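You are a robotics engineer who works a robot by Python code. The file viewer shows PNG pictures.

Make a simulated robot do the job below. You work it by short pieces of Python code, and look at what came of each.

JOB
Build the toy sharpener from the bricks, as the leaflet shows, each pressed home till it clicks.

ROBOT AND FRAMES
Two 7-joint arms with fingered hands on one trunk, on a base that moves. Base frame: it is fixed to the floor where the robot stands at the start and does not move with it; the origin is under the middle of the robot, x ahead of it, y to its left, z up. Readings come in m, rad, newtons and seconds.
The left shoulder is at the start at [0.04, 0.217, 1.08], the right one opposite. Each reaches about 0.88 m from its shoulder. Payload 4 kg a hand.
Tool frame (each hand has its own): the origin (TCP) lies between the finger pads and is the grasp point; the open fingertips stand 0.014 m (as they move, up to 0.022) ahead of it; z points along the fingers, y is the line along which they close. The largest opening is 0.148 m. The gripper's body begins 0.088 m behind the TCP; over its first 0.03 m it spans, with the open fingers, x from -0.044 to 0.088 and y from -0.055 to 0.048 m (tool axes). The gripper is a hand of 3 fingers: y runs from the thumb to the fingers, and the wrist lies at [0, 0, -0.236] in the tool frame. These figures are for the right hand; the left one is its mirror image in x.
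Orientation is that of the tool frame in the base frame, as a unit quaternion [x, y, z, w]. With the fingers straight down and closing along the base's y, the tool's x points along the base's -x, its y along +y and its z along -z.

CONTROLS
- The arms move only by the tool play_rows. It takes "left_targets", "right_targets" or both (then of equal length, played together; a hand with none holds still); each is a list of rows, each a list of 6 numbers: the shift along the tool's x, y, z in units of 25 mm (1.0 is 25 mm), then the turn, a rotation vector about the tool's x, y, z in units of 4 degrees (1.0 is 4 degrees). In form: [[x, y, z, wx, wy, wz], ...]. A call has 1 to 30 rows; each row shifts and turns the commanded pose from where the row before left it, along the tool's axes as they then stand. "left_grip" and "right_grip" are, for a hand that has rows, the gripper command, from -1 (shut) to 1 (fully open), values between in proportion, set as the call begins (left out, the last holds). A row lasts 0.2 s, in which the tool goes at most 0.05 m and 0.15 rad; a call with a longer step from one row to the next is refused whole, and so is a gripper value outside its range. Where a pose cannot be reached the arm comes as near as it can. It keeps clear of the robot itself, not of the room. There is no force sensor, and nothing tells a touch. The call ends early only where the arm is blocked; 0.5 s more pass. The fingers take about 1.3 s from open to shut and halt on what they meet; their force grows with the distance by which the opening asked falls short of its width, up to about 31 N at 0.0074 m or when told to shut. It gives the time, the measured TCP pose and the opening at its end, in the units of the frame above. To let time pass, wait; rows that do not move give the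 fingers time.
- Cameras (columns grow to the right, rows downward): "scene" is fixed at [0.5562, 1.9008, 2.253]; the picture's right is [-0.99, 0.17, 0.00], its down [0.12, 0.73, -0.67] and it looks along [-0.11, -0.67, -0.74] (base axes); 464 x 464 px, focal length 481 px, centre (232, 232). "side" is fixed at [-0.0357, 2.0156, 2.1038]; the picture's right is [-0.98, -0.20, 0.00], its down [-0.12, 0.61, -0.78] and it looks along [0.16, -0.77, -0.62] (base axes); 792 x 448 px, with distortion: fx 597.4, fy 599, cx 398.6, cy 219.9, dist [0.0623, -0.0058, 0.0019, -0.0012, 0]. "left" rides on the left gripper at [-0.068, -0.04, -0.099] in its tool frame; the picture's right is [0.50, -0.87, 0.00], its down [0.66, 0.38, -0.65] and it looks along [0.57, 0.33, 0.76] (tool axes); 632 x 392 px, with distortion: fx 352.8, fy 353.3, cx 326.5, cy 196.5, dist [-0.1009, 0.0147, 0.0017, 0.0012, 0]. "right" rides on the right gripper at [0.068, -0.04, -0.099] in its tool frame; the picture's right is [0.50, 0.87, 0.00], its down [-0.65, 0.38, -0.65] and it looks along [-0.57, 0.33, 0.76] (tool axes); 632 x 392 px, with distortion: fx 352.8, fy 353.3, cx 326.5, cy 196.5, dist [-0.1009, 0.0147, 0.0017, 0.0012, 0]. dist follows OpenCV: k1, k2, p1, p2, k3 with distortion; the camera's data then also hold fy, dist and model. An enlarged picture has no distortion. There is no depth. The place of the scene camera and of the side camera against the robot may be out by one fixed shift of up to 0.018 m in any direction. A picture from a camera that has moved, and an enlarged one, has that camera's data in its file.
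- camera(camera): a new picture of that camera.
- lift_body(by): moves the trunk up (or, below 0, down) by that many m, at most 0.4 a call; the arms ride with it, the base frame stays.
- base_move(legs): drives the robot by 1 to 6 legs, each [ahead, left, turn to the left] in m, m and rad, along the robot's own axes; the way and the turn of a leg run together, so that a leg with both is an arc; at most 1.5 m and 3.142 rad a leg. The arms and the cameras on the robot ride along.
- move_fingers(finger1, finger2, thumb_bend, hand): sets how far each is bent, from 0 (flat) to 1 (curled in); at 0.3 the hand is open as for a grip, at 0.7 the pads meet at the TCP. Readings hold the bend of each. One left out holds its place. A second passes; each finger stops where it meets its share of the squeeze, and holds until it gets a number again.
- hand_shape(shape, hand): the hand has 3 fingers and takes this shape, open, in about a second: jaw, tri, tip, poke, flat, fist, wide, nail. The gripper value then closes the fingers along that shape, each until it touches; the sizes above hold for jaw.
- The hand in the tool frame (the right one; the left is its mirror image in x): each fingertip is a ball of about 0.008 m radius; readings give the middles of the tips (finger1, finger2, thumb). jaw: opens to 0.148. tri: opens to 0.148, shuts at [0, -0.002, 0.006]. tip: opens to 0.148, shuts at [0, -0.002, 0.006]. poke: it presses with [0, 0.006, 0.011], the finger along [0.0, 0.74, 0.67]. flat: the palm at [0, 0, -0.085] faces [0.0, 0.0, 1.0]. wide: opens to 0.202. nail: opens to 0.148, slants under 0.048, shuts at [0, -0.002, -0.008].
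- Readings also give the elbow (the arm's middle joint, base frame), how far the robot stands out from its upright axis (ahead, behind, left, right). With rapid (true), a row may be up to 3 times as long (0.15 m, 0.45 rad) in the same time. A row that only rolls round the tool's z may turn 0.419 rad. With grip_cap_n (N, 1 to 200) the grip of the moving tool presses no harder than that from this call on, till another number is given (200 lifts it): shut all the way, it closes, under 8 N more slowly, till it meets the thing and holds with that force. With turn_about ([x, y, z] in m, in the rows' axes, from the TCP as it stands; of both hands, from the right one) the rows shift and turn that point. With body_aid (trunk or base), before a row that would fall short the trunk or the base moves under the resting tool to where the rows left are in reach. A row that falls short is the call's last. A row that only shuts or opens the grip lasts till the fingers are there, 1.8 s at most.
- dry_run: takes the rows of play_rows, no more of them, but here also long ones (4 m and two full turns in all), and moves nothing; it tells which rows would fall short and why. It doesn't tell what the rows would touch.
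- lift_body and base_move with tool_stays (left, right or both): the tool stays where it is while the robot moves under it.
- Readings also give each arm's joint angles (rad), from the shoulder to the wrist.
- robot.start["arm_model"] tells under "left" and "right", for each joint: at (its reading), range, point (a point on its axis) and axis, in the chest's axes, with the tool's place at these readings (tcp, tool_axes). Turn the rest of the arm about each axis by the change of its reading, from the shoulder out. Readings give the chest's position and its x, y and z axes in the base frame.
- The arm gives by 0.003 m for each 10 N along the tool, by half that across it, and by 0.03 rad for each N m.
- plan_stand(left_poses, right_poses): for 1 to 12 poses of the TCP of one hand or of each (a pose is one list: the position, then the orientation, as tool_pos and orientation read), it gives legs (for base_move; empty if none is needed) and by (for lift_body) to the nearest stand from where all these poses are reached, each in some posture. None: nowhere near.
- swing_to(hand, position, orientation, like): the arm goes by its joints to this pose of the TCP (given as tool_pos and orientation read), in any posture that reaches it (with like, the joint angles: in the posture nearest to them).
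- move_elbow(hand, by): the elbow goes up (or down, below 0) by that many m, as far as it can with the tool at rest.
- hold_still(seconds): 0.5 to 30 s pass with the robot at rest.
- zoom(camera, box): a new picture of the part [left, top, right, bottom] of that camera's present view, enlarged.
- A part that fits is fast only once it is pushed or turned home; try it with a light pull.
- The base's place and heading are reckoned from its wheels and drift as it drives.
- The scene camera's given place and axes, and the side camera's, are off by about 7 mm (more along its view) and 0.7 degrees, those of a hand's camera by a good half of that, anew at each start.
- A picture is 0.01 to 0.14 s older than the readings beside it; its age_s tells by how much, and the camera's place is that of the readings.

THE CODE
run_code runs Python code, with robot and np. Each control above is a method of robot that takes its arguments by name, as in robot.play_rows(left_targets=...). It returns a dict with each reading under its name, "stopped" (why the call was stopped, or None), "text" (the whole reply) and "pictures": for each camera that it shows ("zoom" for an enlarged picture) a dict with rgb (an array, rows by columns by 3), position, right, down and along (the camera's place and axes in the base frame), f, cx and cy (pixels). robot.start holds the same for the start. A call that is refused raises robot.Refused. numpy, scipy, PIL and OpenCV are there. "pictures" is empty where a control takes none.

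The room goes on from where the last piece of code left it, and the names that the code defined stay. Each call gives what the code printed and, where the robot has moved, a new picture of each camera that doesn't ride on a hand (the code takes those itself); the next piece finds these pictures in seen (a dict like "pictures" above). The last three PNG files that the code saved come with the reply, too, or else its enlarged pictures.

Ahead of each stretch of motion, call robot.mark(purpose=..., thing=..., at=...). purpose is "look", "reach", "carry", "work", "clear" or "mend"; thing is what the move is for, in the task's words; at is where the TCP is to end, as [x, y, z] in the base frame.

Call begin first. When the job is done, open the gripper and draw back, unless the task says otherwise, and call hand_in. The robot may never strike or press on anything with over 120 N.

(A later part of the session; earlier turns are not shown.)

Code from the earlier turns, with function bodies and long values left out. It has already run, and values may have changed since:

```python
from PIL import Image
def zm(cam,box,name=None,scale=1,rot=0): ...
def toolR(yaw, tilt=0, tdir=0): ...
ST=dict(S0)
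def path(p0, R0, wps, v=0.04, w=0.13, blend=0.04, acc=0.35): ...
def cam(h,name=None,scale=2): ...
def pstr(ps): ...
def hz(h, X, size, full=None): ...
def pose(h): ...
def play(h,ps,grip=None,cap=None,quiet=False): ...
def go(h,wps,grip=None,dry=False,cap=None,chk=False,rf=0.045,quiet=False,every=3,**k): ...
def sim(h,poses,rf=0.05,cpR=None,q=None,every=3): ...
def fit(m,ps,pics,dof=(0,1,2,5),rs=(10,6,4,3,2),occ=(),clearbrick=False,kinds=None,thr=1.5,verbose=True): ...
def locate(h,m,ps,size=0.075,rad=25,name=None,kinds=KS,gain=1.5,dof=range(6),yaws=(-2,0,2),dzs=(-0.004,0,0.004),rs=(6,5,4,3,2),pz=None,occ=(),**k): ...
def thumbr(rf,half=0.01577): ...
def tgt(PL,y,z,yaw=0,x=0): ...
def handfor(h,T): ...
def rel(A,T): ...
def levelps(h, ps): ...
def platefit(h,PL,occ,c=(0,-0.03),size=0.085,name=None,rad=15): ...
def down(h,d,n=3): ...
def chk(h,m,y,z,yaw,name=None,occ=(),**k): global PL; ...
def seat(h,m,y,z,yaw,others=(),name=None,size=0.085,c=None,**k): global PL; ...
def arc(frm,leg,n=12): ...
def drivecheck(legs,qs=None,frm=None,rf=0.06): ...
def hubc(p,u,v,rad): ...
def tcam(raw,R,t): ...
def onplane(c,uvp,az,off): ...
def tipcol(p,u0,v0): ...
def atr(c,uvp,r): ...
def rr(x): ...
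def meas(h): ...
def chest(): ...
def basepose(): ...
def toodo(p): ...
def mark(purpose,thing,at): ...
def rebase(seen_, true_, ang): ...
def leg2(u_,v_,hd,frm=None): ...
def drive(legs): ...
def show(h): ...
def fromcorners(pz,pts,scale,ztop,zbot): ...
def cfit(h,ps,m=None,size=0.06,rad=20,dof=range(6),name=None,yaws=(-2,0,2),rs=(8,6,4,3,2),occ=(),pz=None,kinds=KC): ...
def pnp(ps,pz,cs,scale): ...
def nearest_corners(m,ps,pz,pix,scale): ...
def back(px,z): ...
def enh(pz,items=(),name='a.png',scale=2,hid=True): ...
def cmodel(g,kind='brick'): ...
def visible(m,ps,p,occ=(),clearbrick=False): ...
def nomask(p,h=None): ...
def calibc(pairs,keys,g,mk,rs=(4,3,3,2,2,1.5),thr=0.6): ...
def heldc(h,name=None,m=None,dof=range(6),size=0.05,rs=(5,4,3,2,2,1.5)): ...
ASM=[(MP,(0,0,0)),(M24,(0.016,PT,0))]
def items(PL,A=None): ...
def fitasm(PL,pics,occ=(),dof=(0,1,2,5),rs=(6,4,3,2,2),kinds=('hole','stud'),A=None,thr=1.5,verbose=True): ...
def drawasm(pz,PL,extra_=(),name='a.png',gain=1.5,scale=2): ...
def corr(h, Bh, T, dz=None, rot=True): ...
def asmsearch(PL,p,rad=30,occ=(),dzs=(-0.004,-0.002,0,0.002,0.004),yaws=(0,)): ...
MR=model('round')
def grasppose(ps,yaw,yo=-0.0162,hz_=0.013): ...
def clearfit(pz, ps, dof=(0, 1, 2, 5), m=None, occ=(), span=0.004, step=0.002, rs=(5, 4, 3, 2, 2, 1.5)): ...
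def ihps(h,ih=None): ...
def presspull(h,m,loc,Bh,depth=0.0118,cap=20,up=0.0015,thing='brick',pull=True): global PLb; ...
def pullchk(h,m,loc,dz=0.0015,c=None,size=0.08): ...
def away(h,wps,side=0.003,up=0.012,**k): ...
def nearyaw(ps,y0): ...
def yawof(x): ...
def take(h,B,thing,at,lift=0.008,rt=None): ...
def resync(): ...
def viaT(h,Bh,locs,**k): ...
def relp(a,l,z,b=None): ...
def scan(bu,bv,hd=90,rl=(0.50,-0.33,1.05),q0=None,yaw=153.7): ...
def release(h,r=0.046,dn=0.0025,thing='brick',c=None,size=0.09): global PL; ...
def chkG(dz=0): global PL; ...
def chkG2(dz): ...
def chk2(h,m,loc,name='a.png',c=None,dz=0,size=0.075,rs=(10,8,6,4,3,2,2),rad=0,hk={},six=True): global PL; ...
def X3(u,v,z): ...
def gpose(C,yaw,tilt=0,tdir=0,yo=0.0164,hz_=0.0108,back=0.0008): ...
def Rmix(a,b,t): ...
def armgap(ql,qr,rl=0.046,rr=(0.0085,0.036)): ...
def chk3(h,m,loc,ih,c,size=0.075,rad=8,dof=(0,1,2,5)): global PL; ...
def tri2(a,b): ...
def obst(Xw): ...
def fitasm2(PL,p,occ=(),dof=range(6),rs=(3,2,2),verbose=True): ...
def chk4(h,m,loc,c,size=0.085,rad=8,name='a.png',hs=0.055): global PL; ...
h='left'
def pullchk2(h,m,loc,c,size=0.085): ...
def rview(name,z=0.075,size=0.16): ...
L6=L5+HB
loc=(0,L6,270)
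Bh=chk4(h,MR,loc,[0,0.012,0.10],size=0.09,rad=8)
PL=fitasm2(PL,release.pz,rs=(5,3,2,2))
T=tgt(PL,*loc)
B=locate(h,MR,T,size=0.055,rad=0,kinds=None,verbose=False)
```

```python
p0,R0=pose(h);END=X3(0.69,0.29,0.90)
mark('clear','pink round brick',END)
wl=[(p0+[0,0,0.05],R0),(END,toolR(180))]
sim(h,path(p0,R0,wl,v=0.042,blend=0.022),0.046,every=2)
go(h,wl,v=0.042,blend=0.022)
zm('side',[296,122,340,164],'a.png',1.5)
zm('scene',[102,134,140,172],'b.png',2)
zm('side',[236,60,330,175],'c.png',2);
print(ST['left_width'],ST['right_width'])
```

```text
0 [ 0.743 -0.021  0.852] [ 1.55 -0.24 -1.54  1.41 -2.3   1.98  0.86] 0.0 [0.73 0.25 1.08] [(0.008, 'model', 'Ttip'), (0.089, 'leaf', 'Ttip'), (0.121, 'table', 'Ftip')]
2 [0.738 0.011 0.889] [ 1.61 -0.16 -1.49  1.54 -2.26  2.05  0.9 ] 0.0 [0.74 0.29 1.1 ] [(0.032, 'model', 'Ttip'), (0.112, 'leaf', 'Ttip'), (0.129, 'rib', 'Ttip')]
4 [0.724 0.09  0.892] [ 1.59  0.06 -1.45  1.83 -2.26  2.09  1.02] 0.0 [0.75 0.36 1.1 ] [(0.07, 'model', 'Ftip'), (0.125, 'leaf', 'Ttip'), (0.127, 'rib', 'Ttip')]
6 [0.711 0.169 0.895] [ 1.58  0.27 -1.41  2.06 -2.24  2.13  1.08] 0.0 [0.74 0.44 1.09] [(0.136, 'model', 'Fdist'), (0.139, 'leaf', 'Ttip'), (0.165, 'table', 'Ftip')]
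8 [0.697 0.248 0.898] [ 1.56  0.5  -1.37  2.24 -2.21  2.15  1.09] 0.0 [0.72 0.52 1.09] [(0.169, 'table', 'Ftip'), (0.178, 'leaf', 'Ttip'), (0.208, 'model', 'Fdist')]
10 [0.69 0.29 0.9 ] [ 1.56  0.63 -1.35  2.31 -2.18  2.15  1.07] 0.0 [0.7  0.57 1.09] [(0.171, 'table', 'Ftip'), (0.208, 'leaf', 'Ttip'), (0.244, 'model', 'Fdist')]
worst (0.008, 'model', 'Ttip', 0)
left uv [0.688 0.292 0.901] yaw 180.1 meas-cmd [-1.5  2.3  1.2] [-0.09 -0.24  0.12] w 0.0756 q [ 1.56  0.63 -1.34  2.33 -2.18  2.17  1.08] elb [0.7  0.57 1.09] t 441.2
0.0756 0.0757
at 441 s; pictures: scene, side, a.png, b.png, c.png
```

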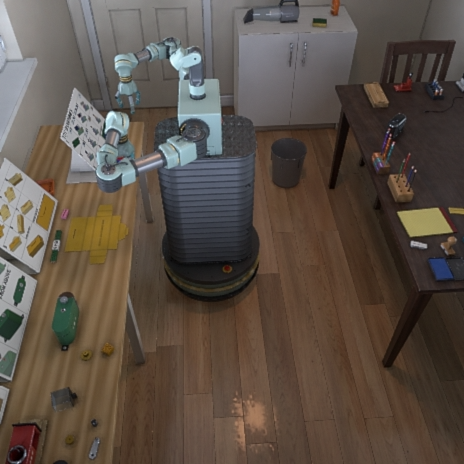

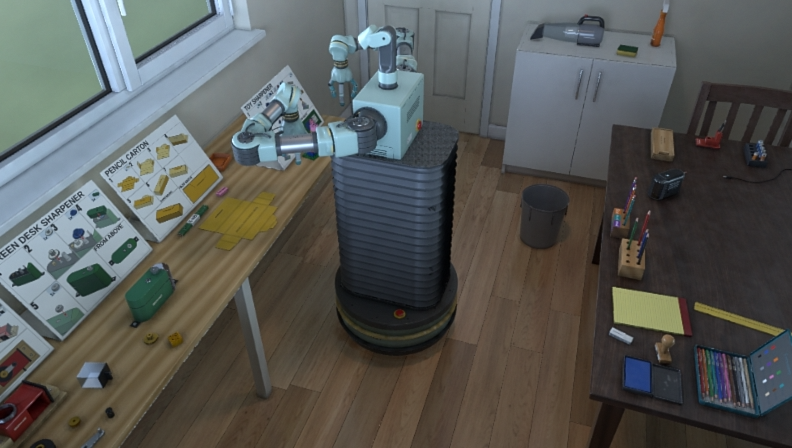

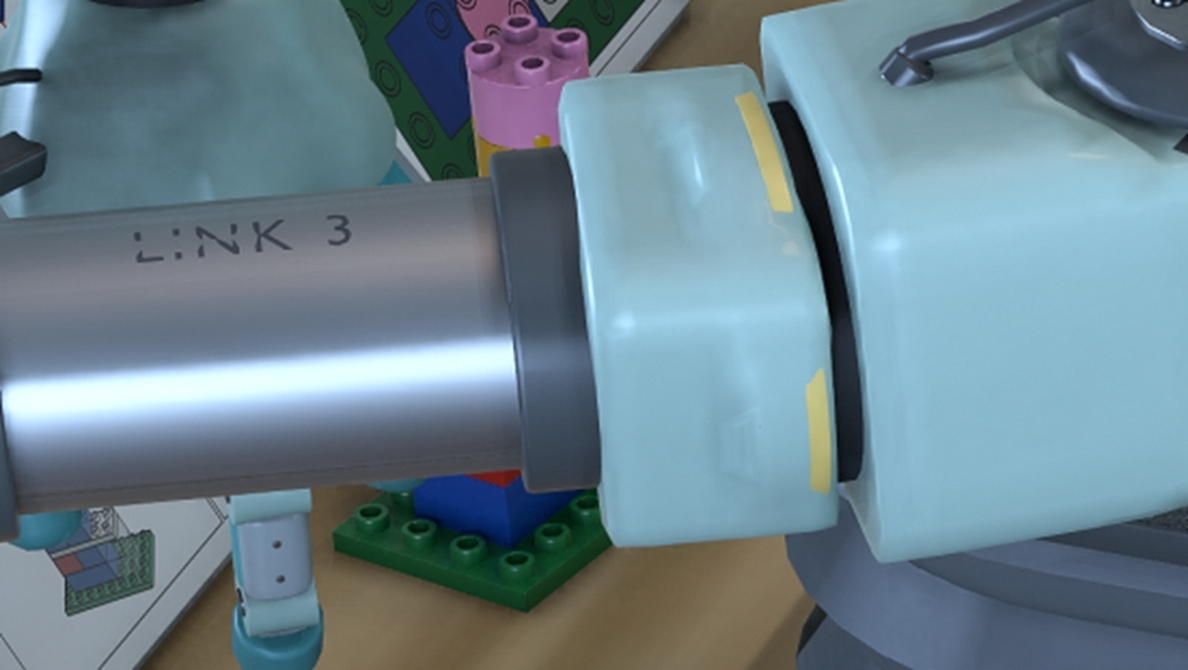

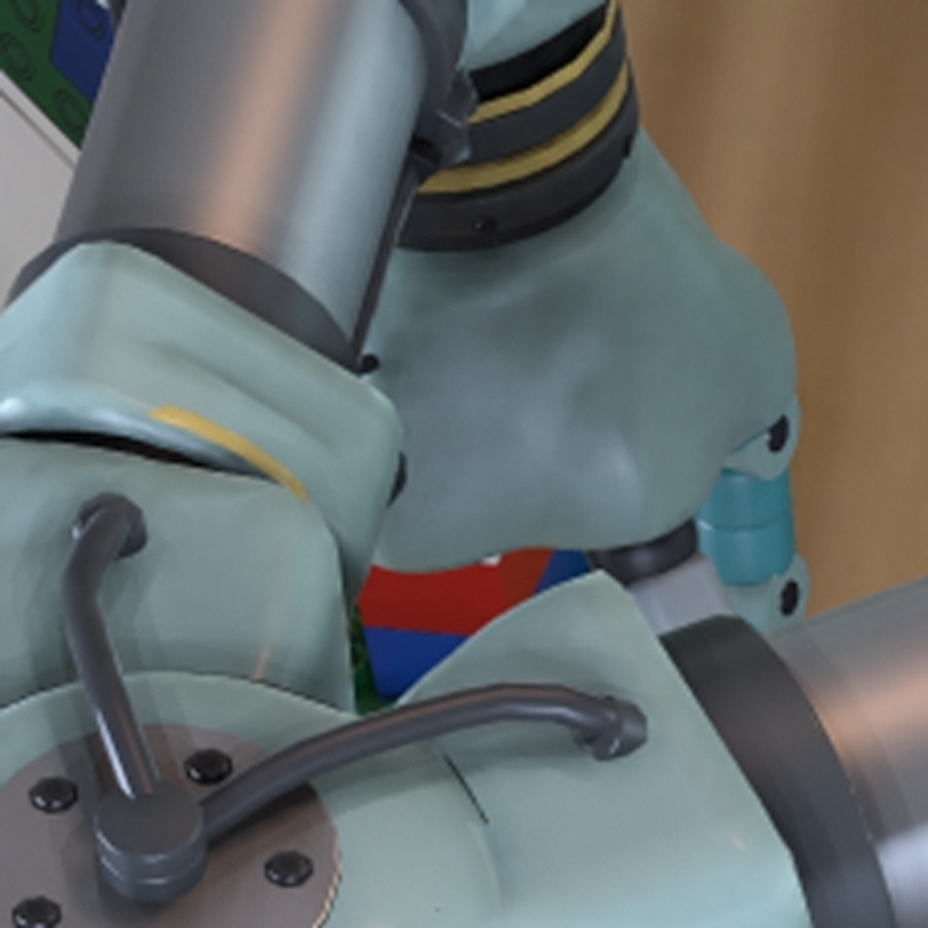

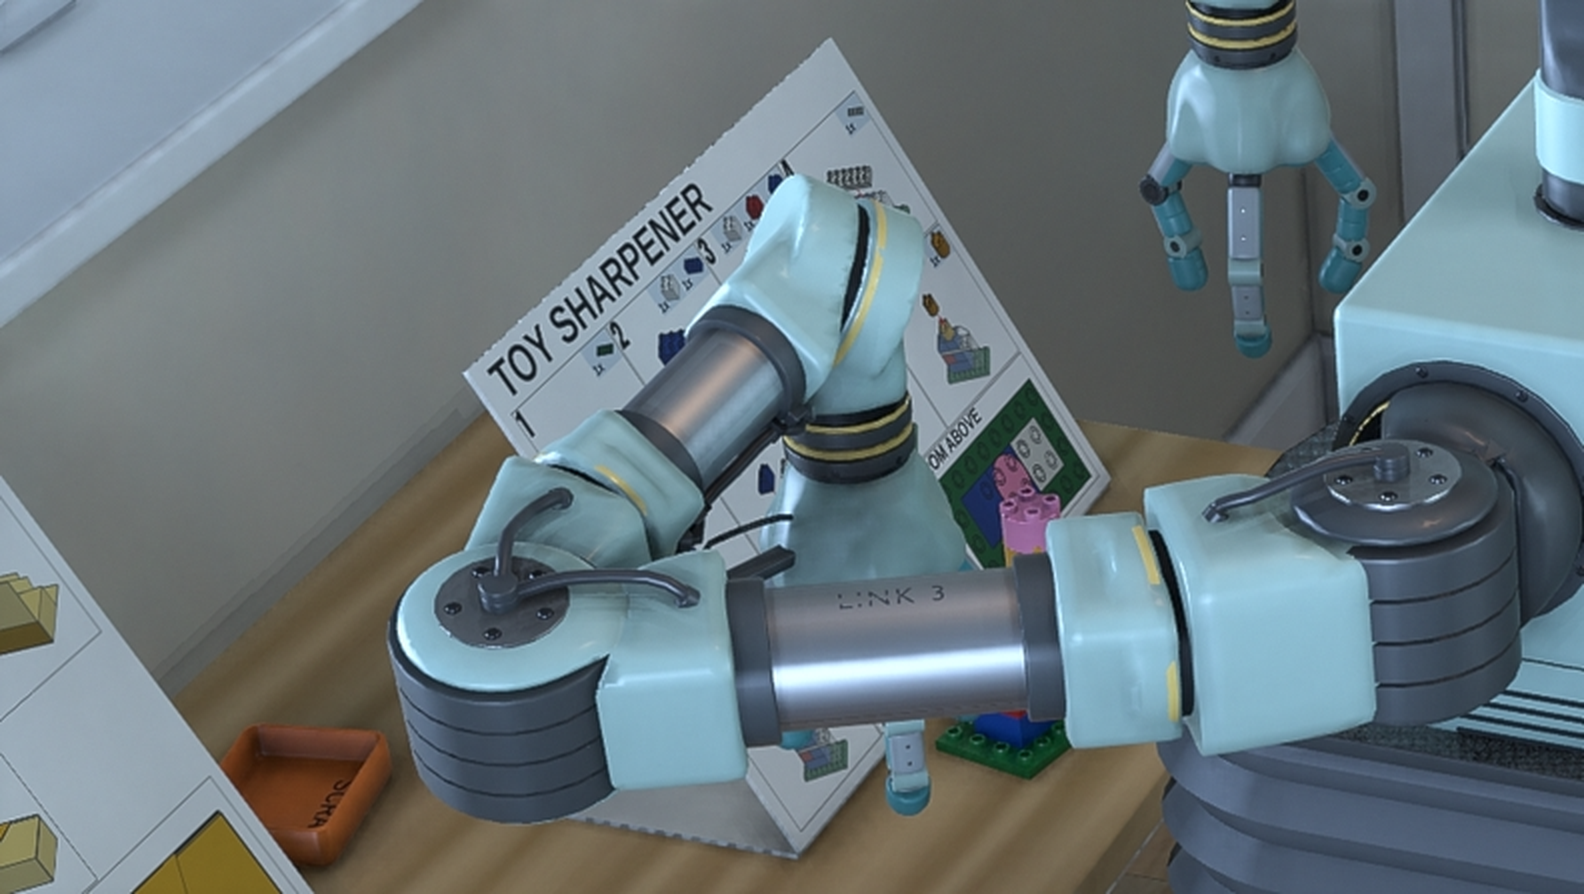

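```python
def upright(hh,name,z=0.07,size=0.19,g=1.5):
    p=hz(hh,PL[0]+[0,0,z],size);im=np.clip(np.array(p['rgb']).astype(np.float32)*g,0,255).astype(np.uint8);Image.fromarray(im[::-1,::-1]).resize((1264,784),Image.LANCZOS).save(name);return p
pr=upright('right','a.png');pl=upright('left','b.png')
Pf=fitasm2(fitasm(asmsearch(levelps('right',(PL[0]+[0.002,0.002,-0.001],PL[1])),pr,15),[pr],verbose=False),pr);print(pstr(Pf))
s0=np.array(robot.start['pictures']['side']['rgb']).astype(np.uint8);s1=np.array(cam('side')['rgb']).astype(np.uint8)
Image.fromarray(np.vstack([s0,s1])).resize((1188,1344),Image.LANCZOS).save('c.png')
```

```text
asm2 n=[(0, 650), (2, 30), (3, 30), (6, 143), (7, 24), (8, 24), (9, 98), (12, 190)] med=0.41 in=0.92 p=[750.46 -99.88 713.71] yaw=71.78 tilt=(-0.09,0.16)
p=[750.46 -99.88 713.71] yaw=71.78 tilt=(-0.09,0.16)
at 441 s; pictures: a.png, b.png, c.png
```

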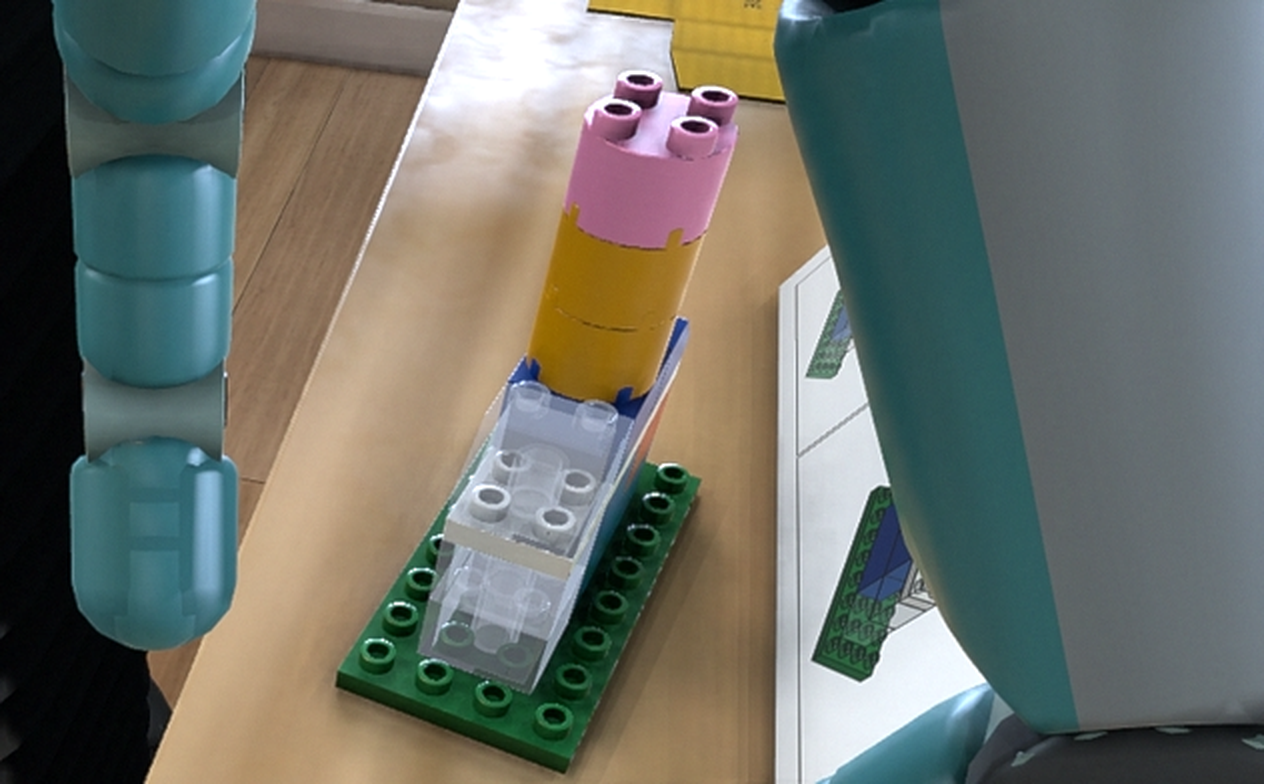

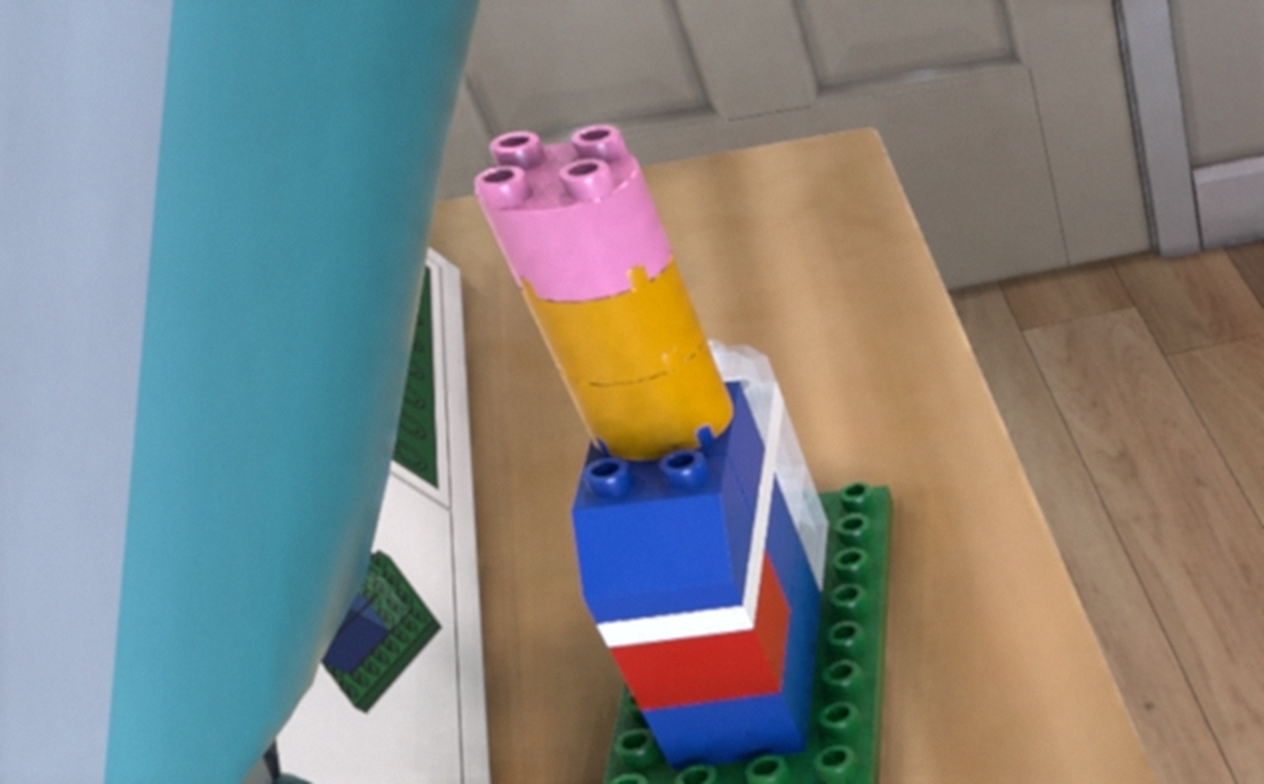

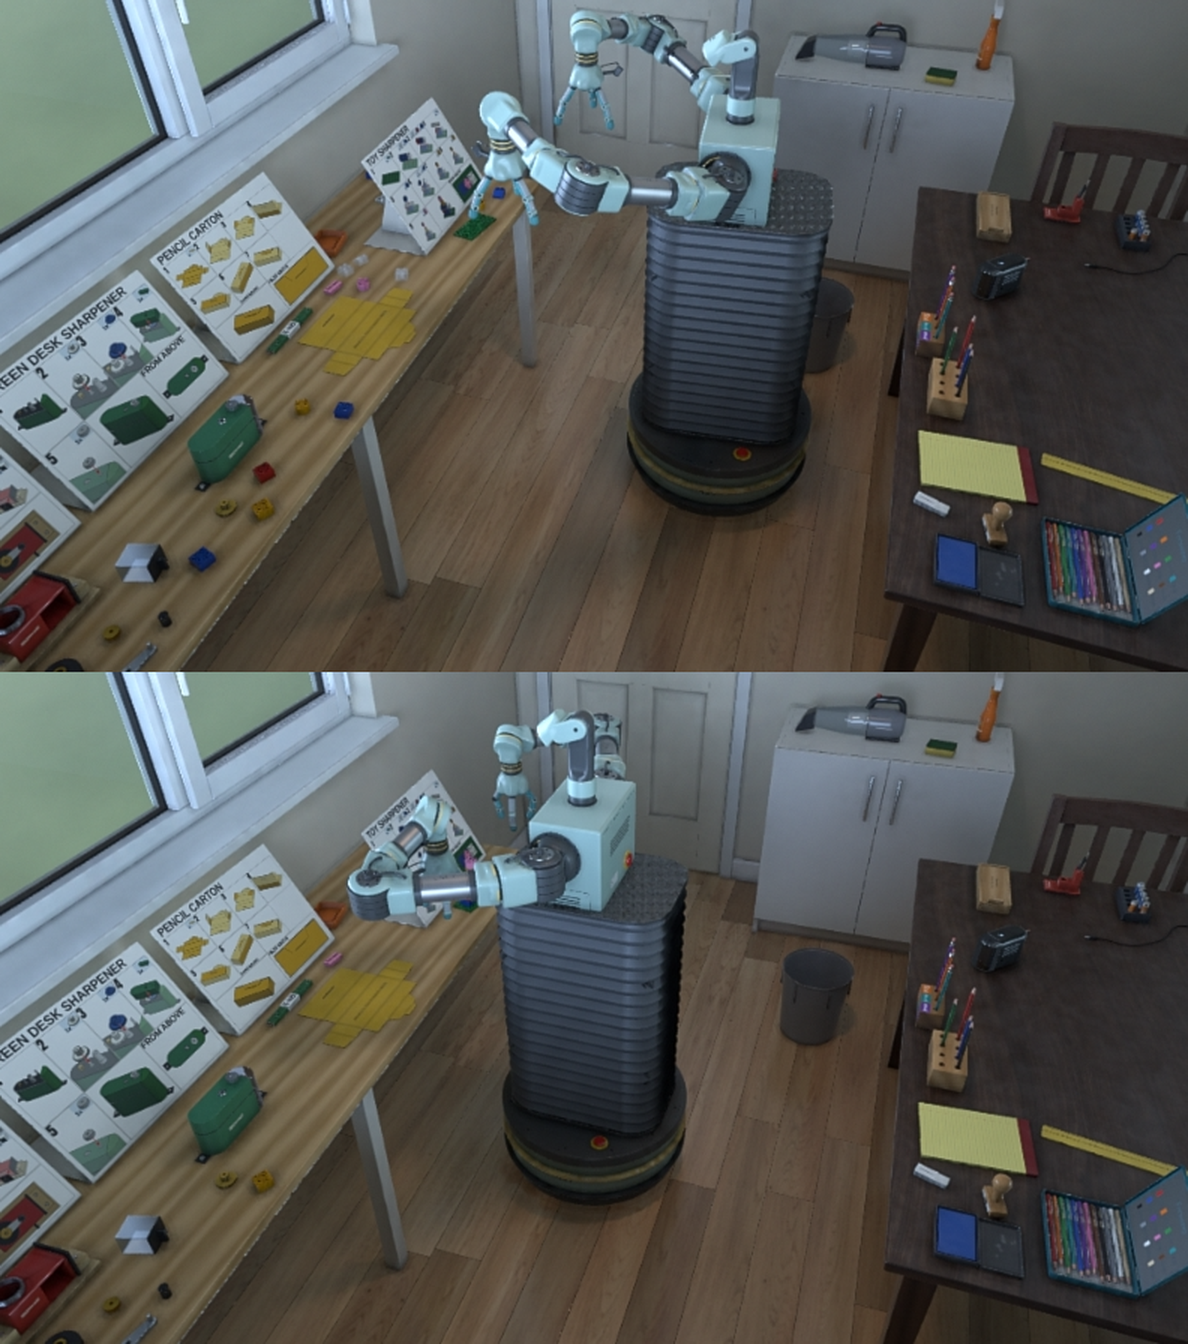

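Request:
hand_in()

```text
Handed in.
```

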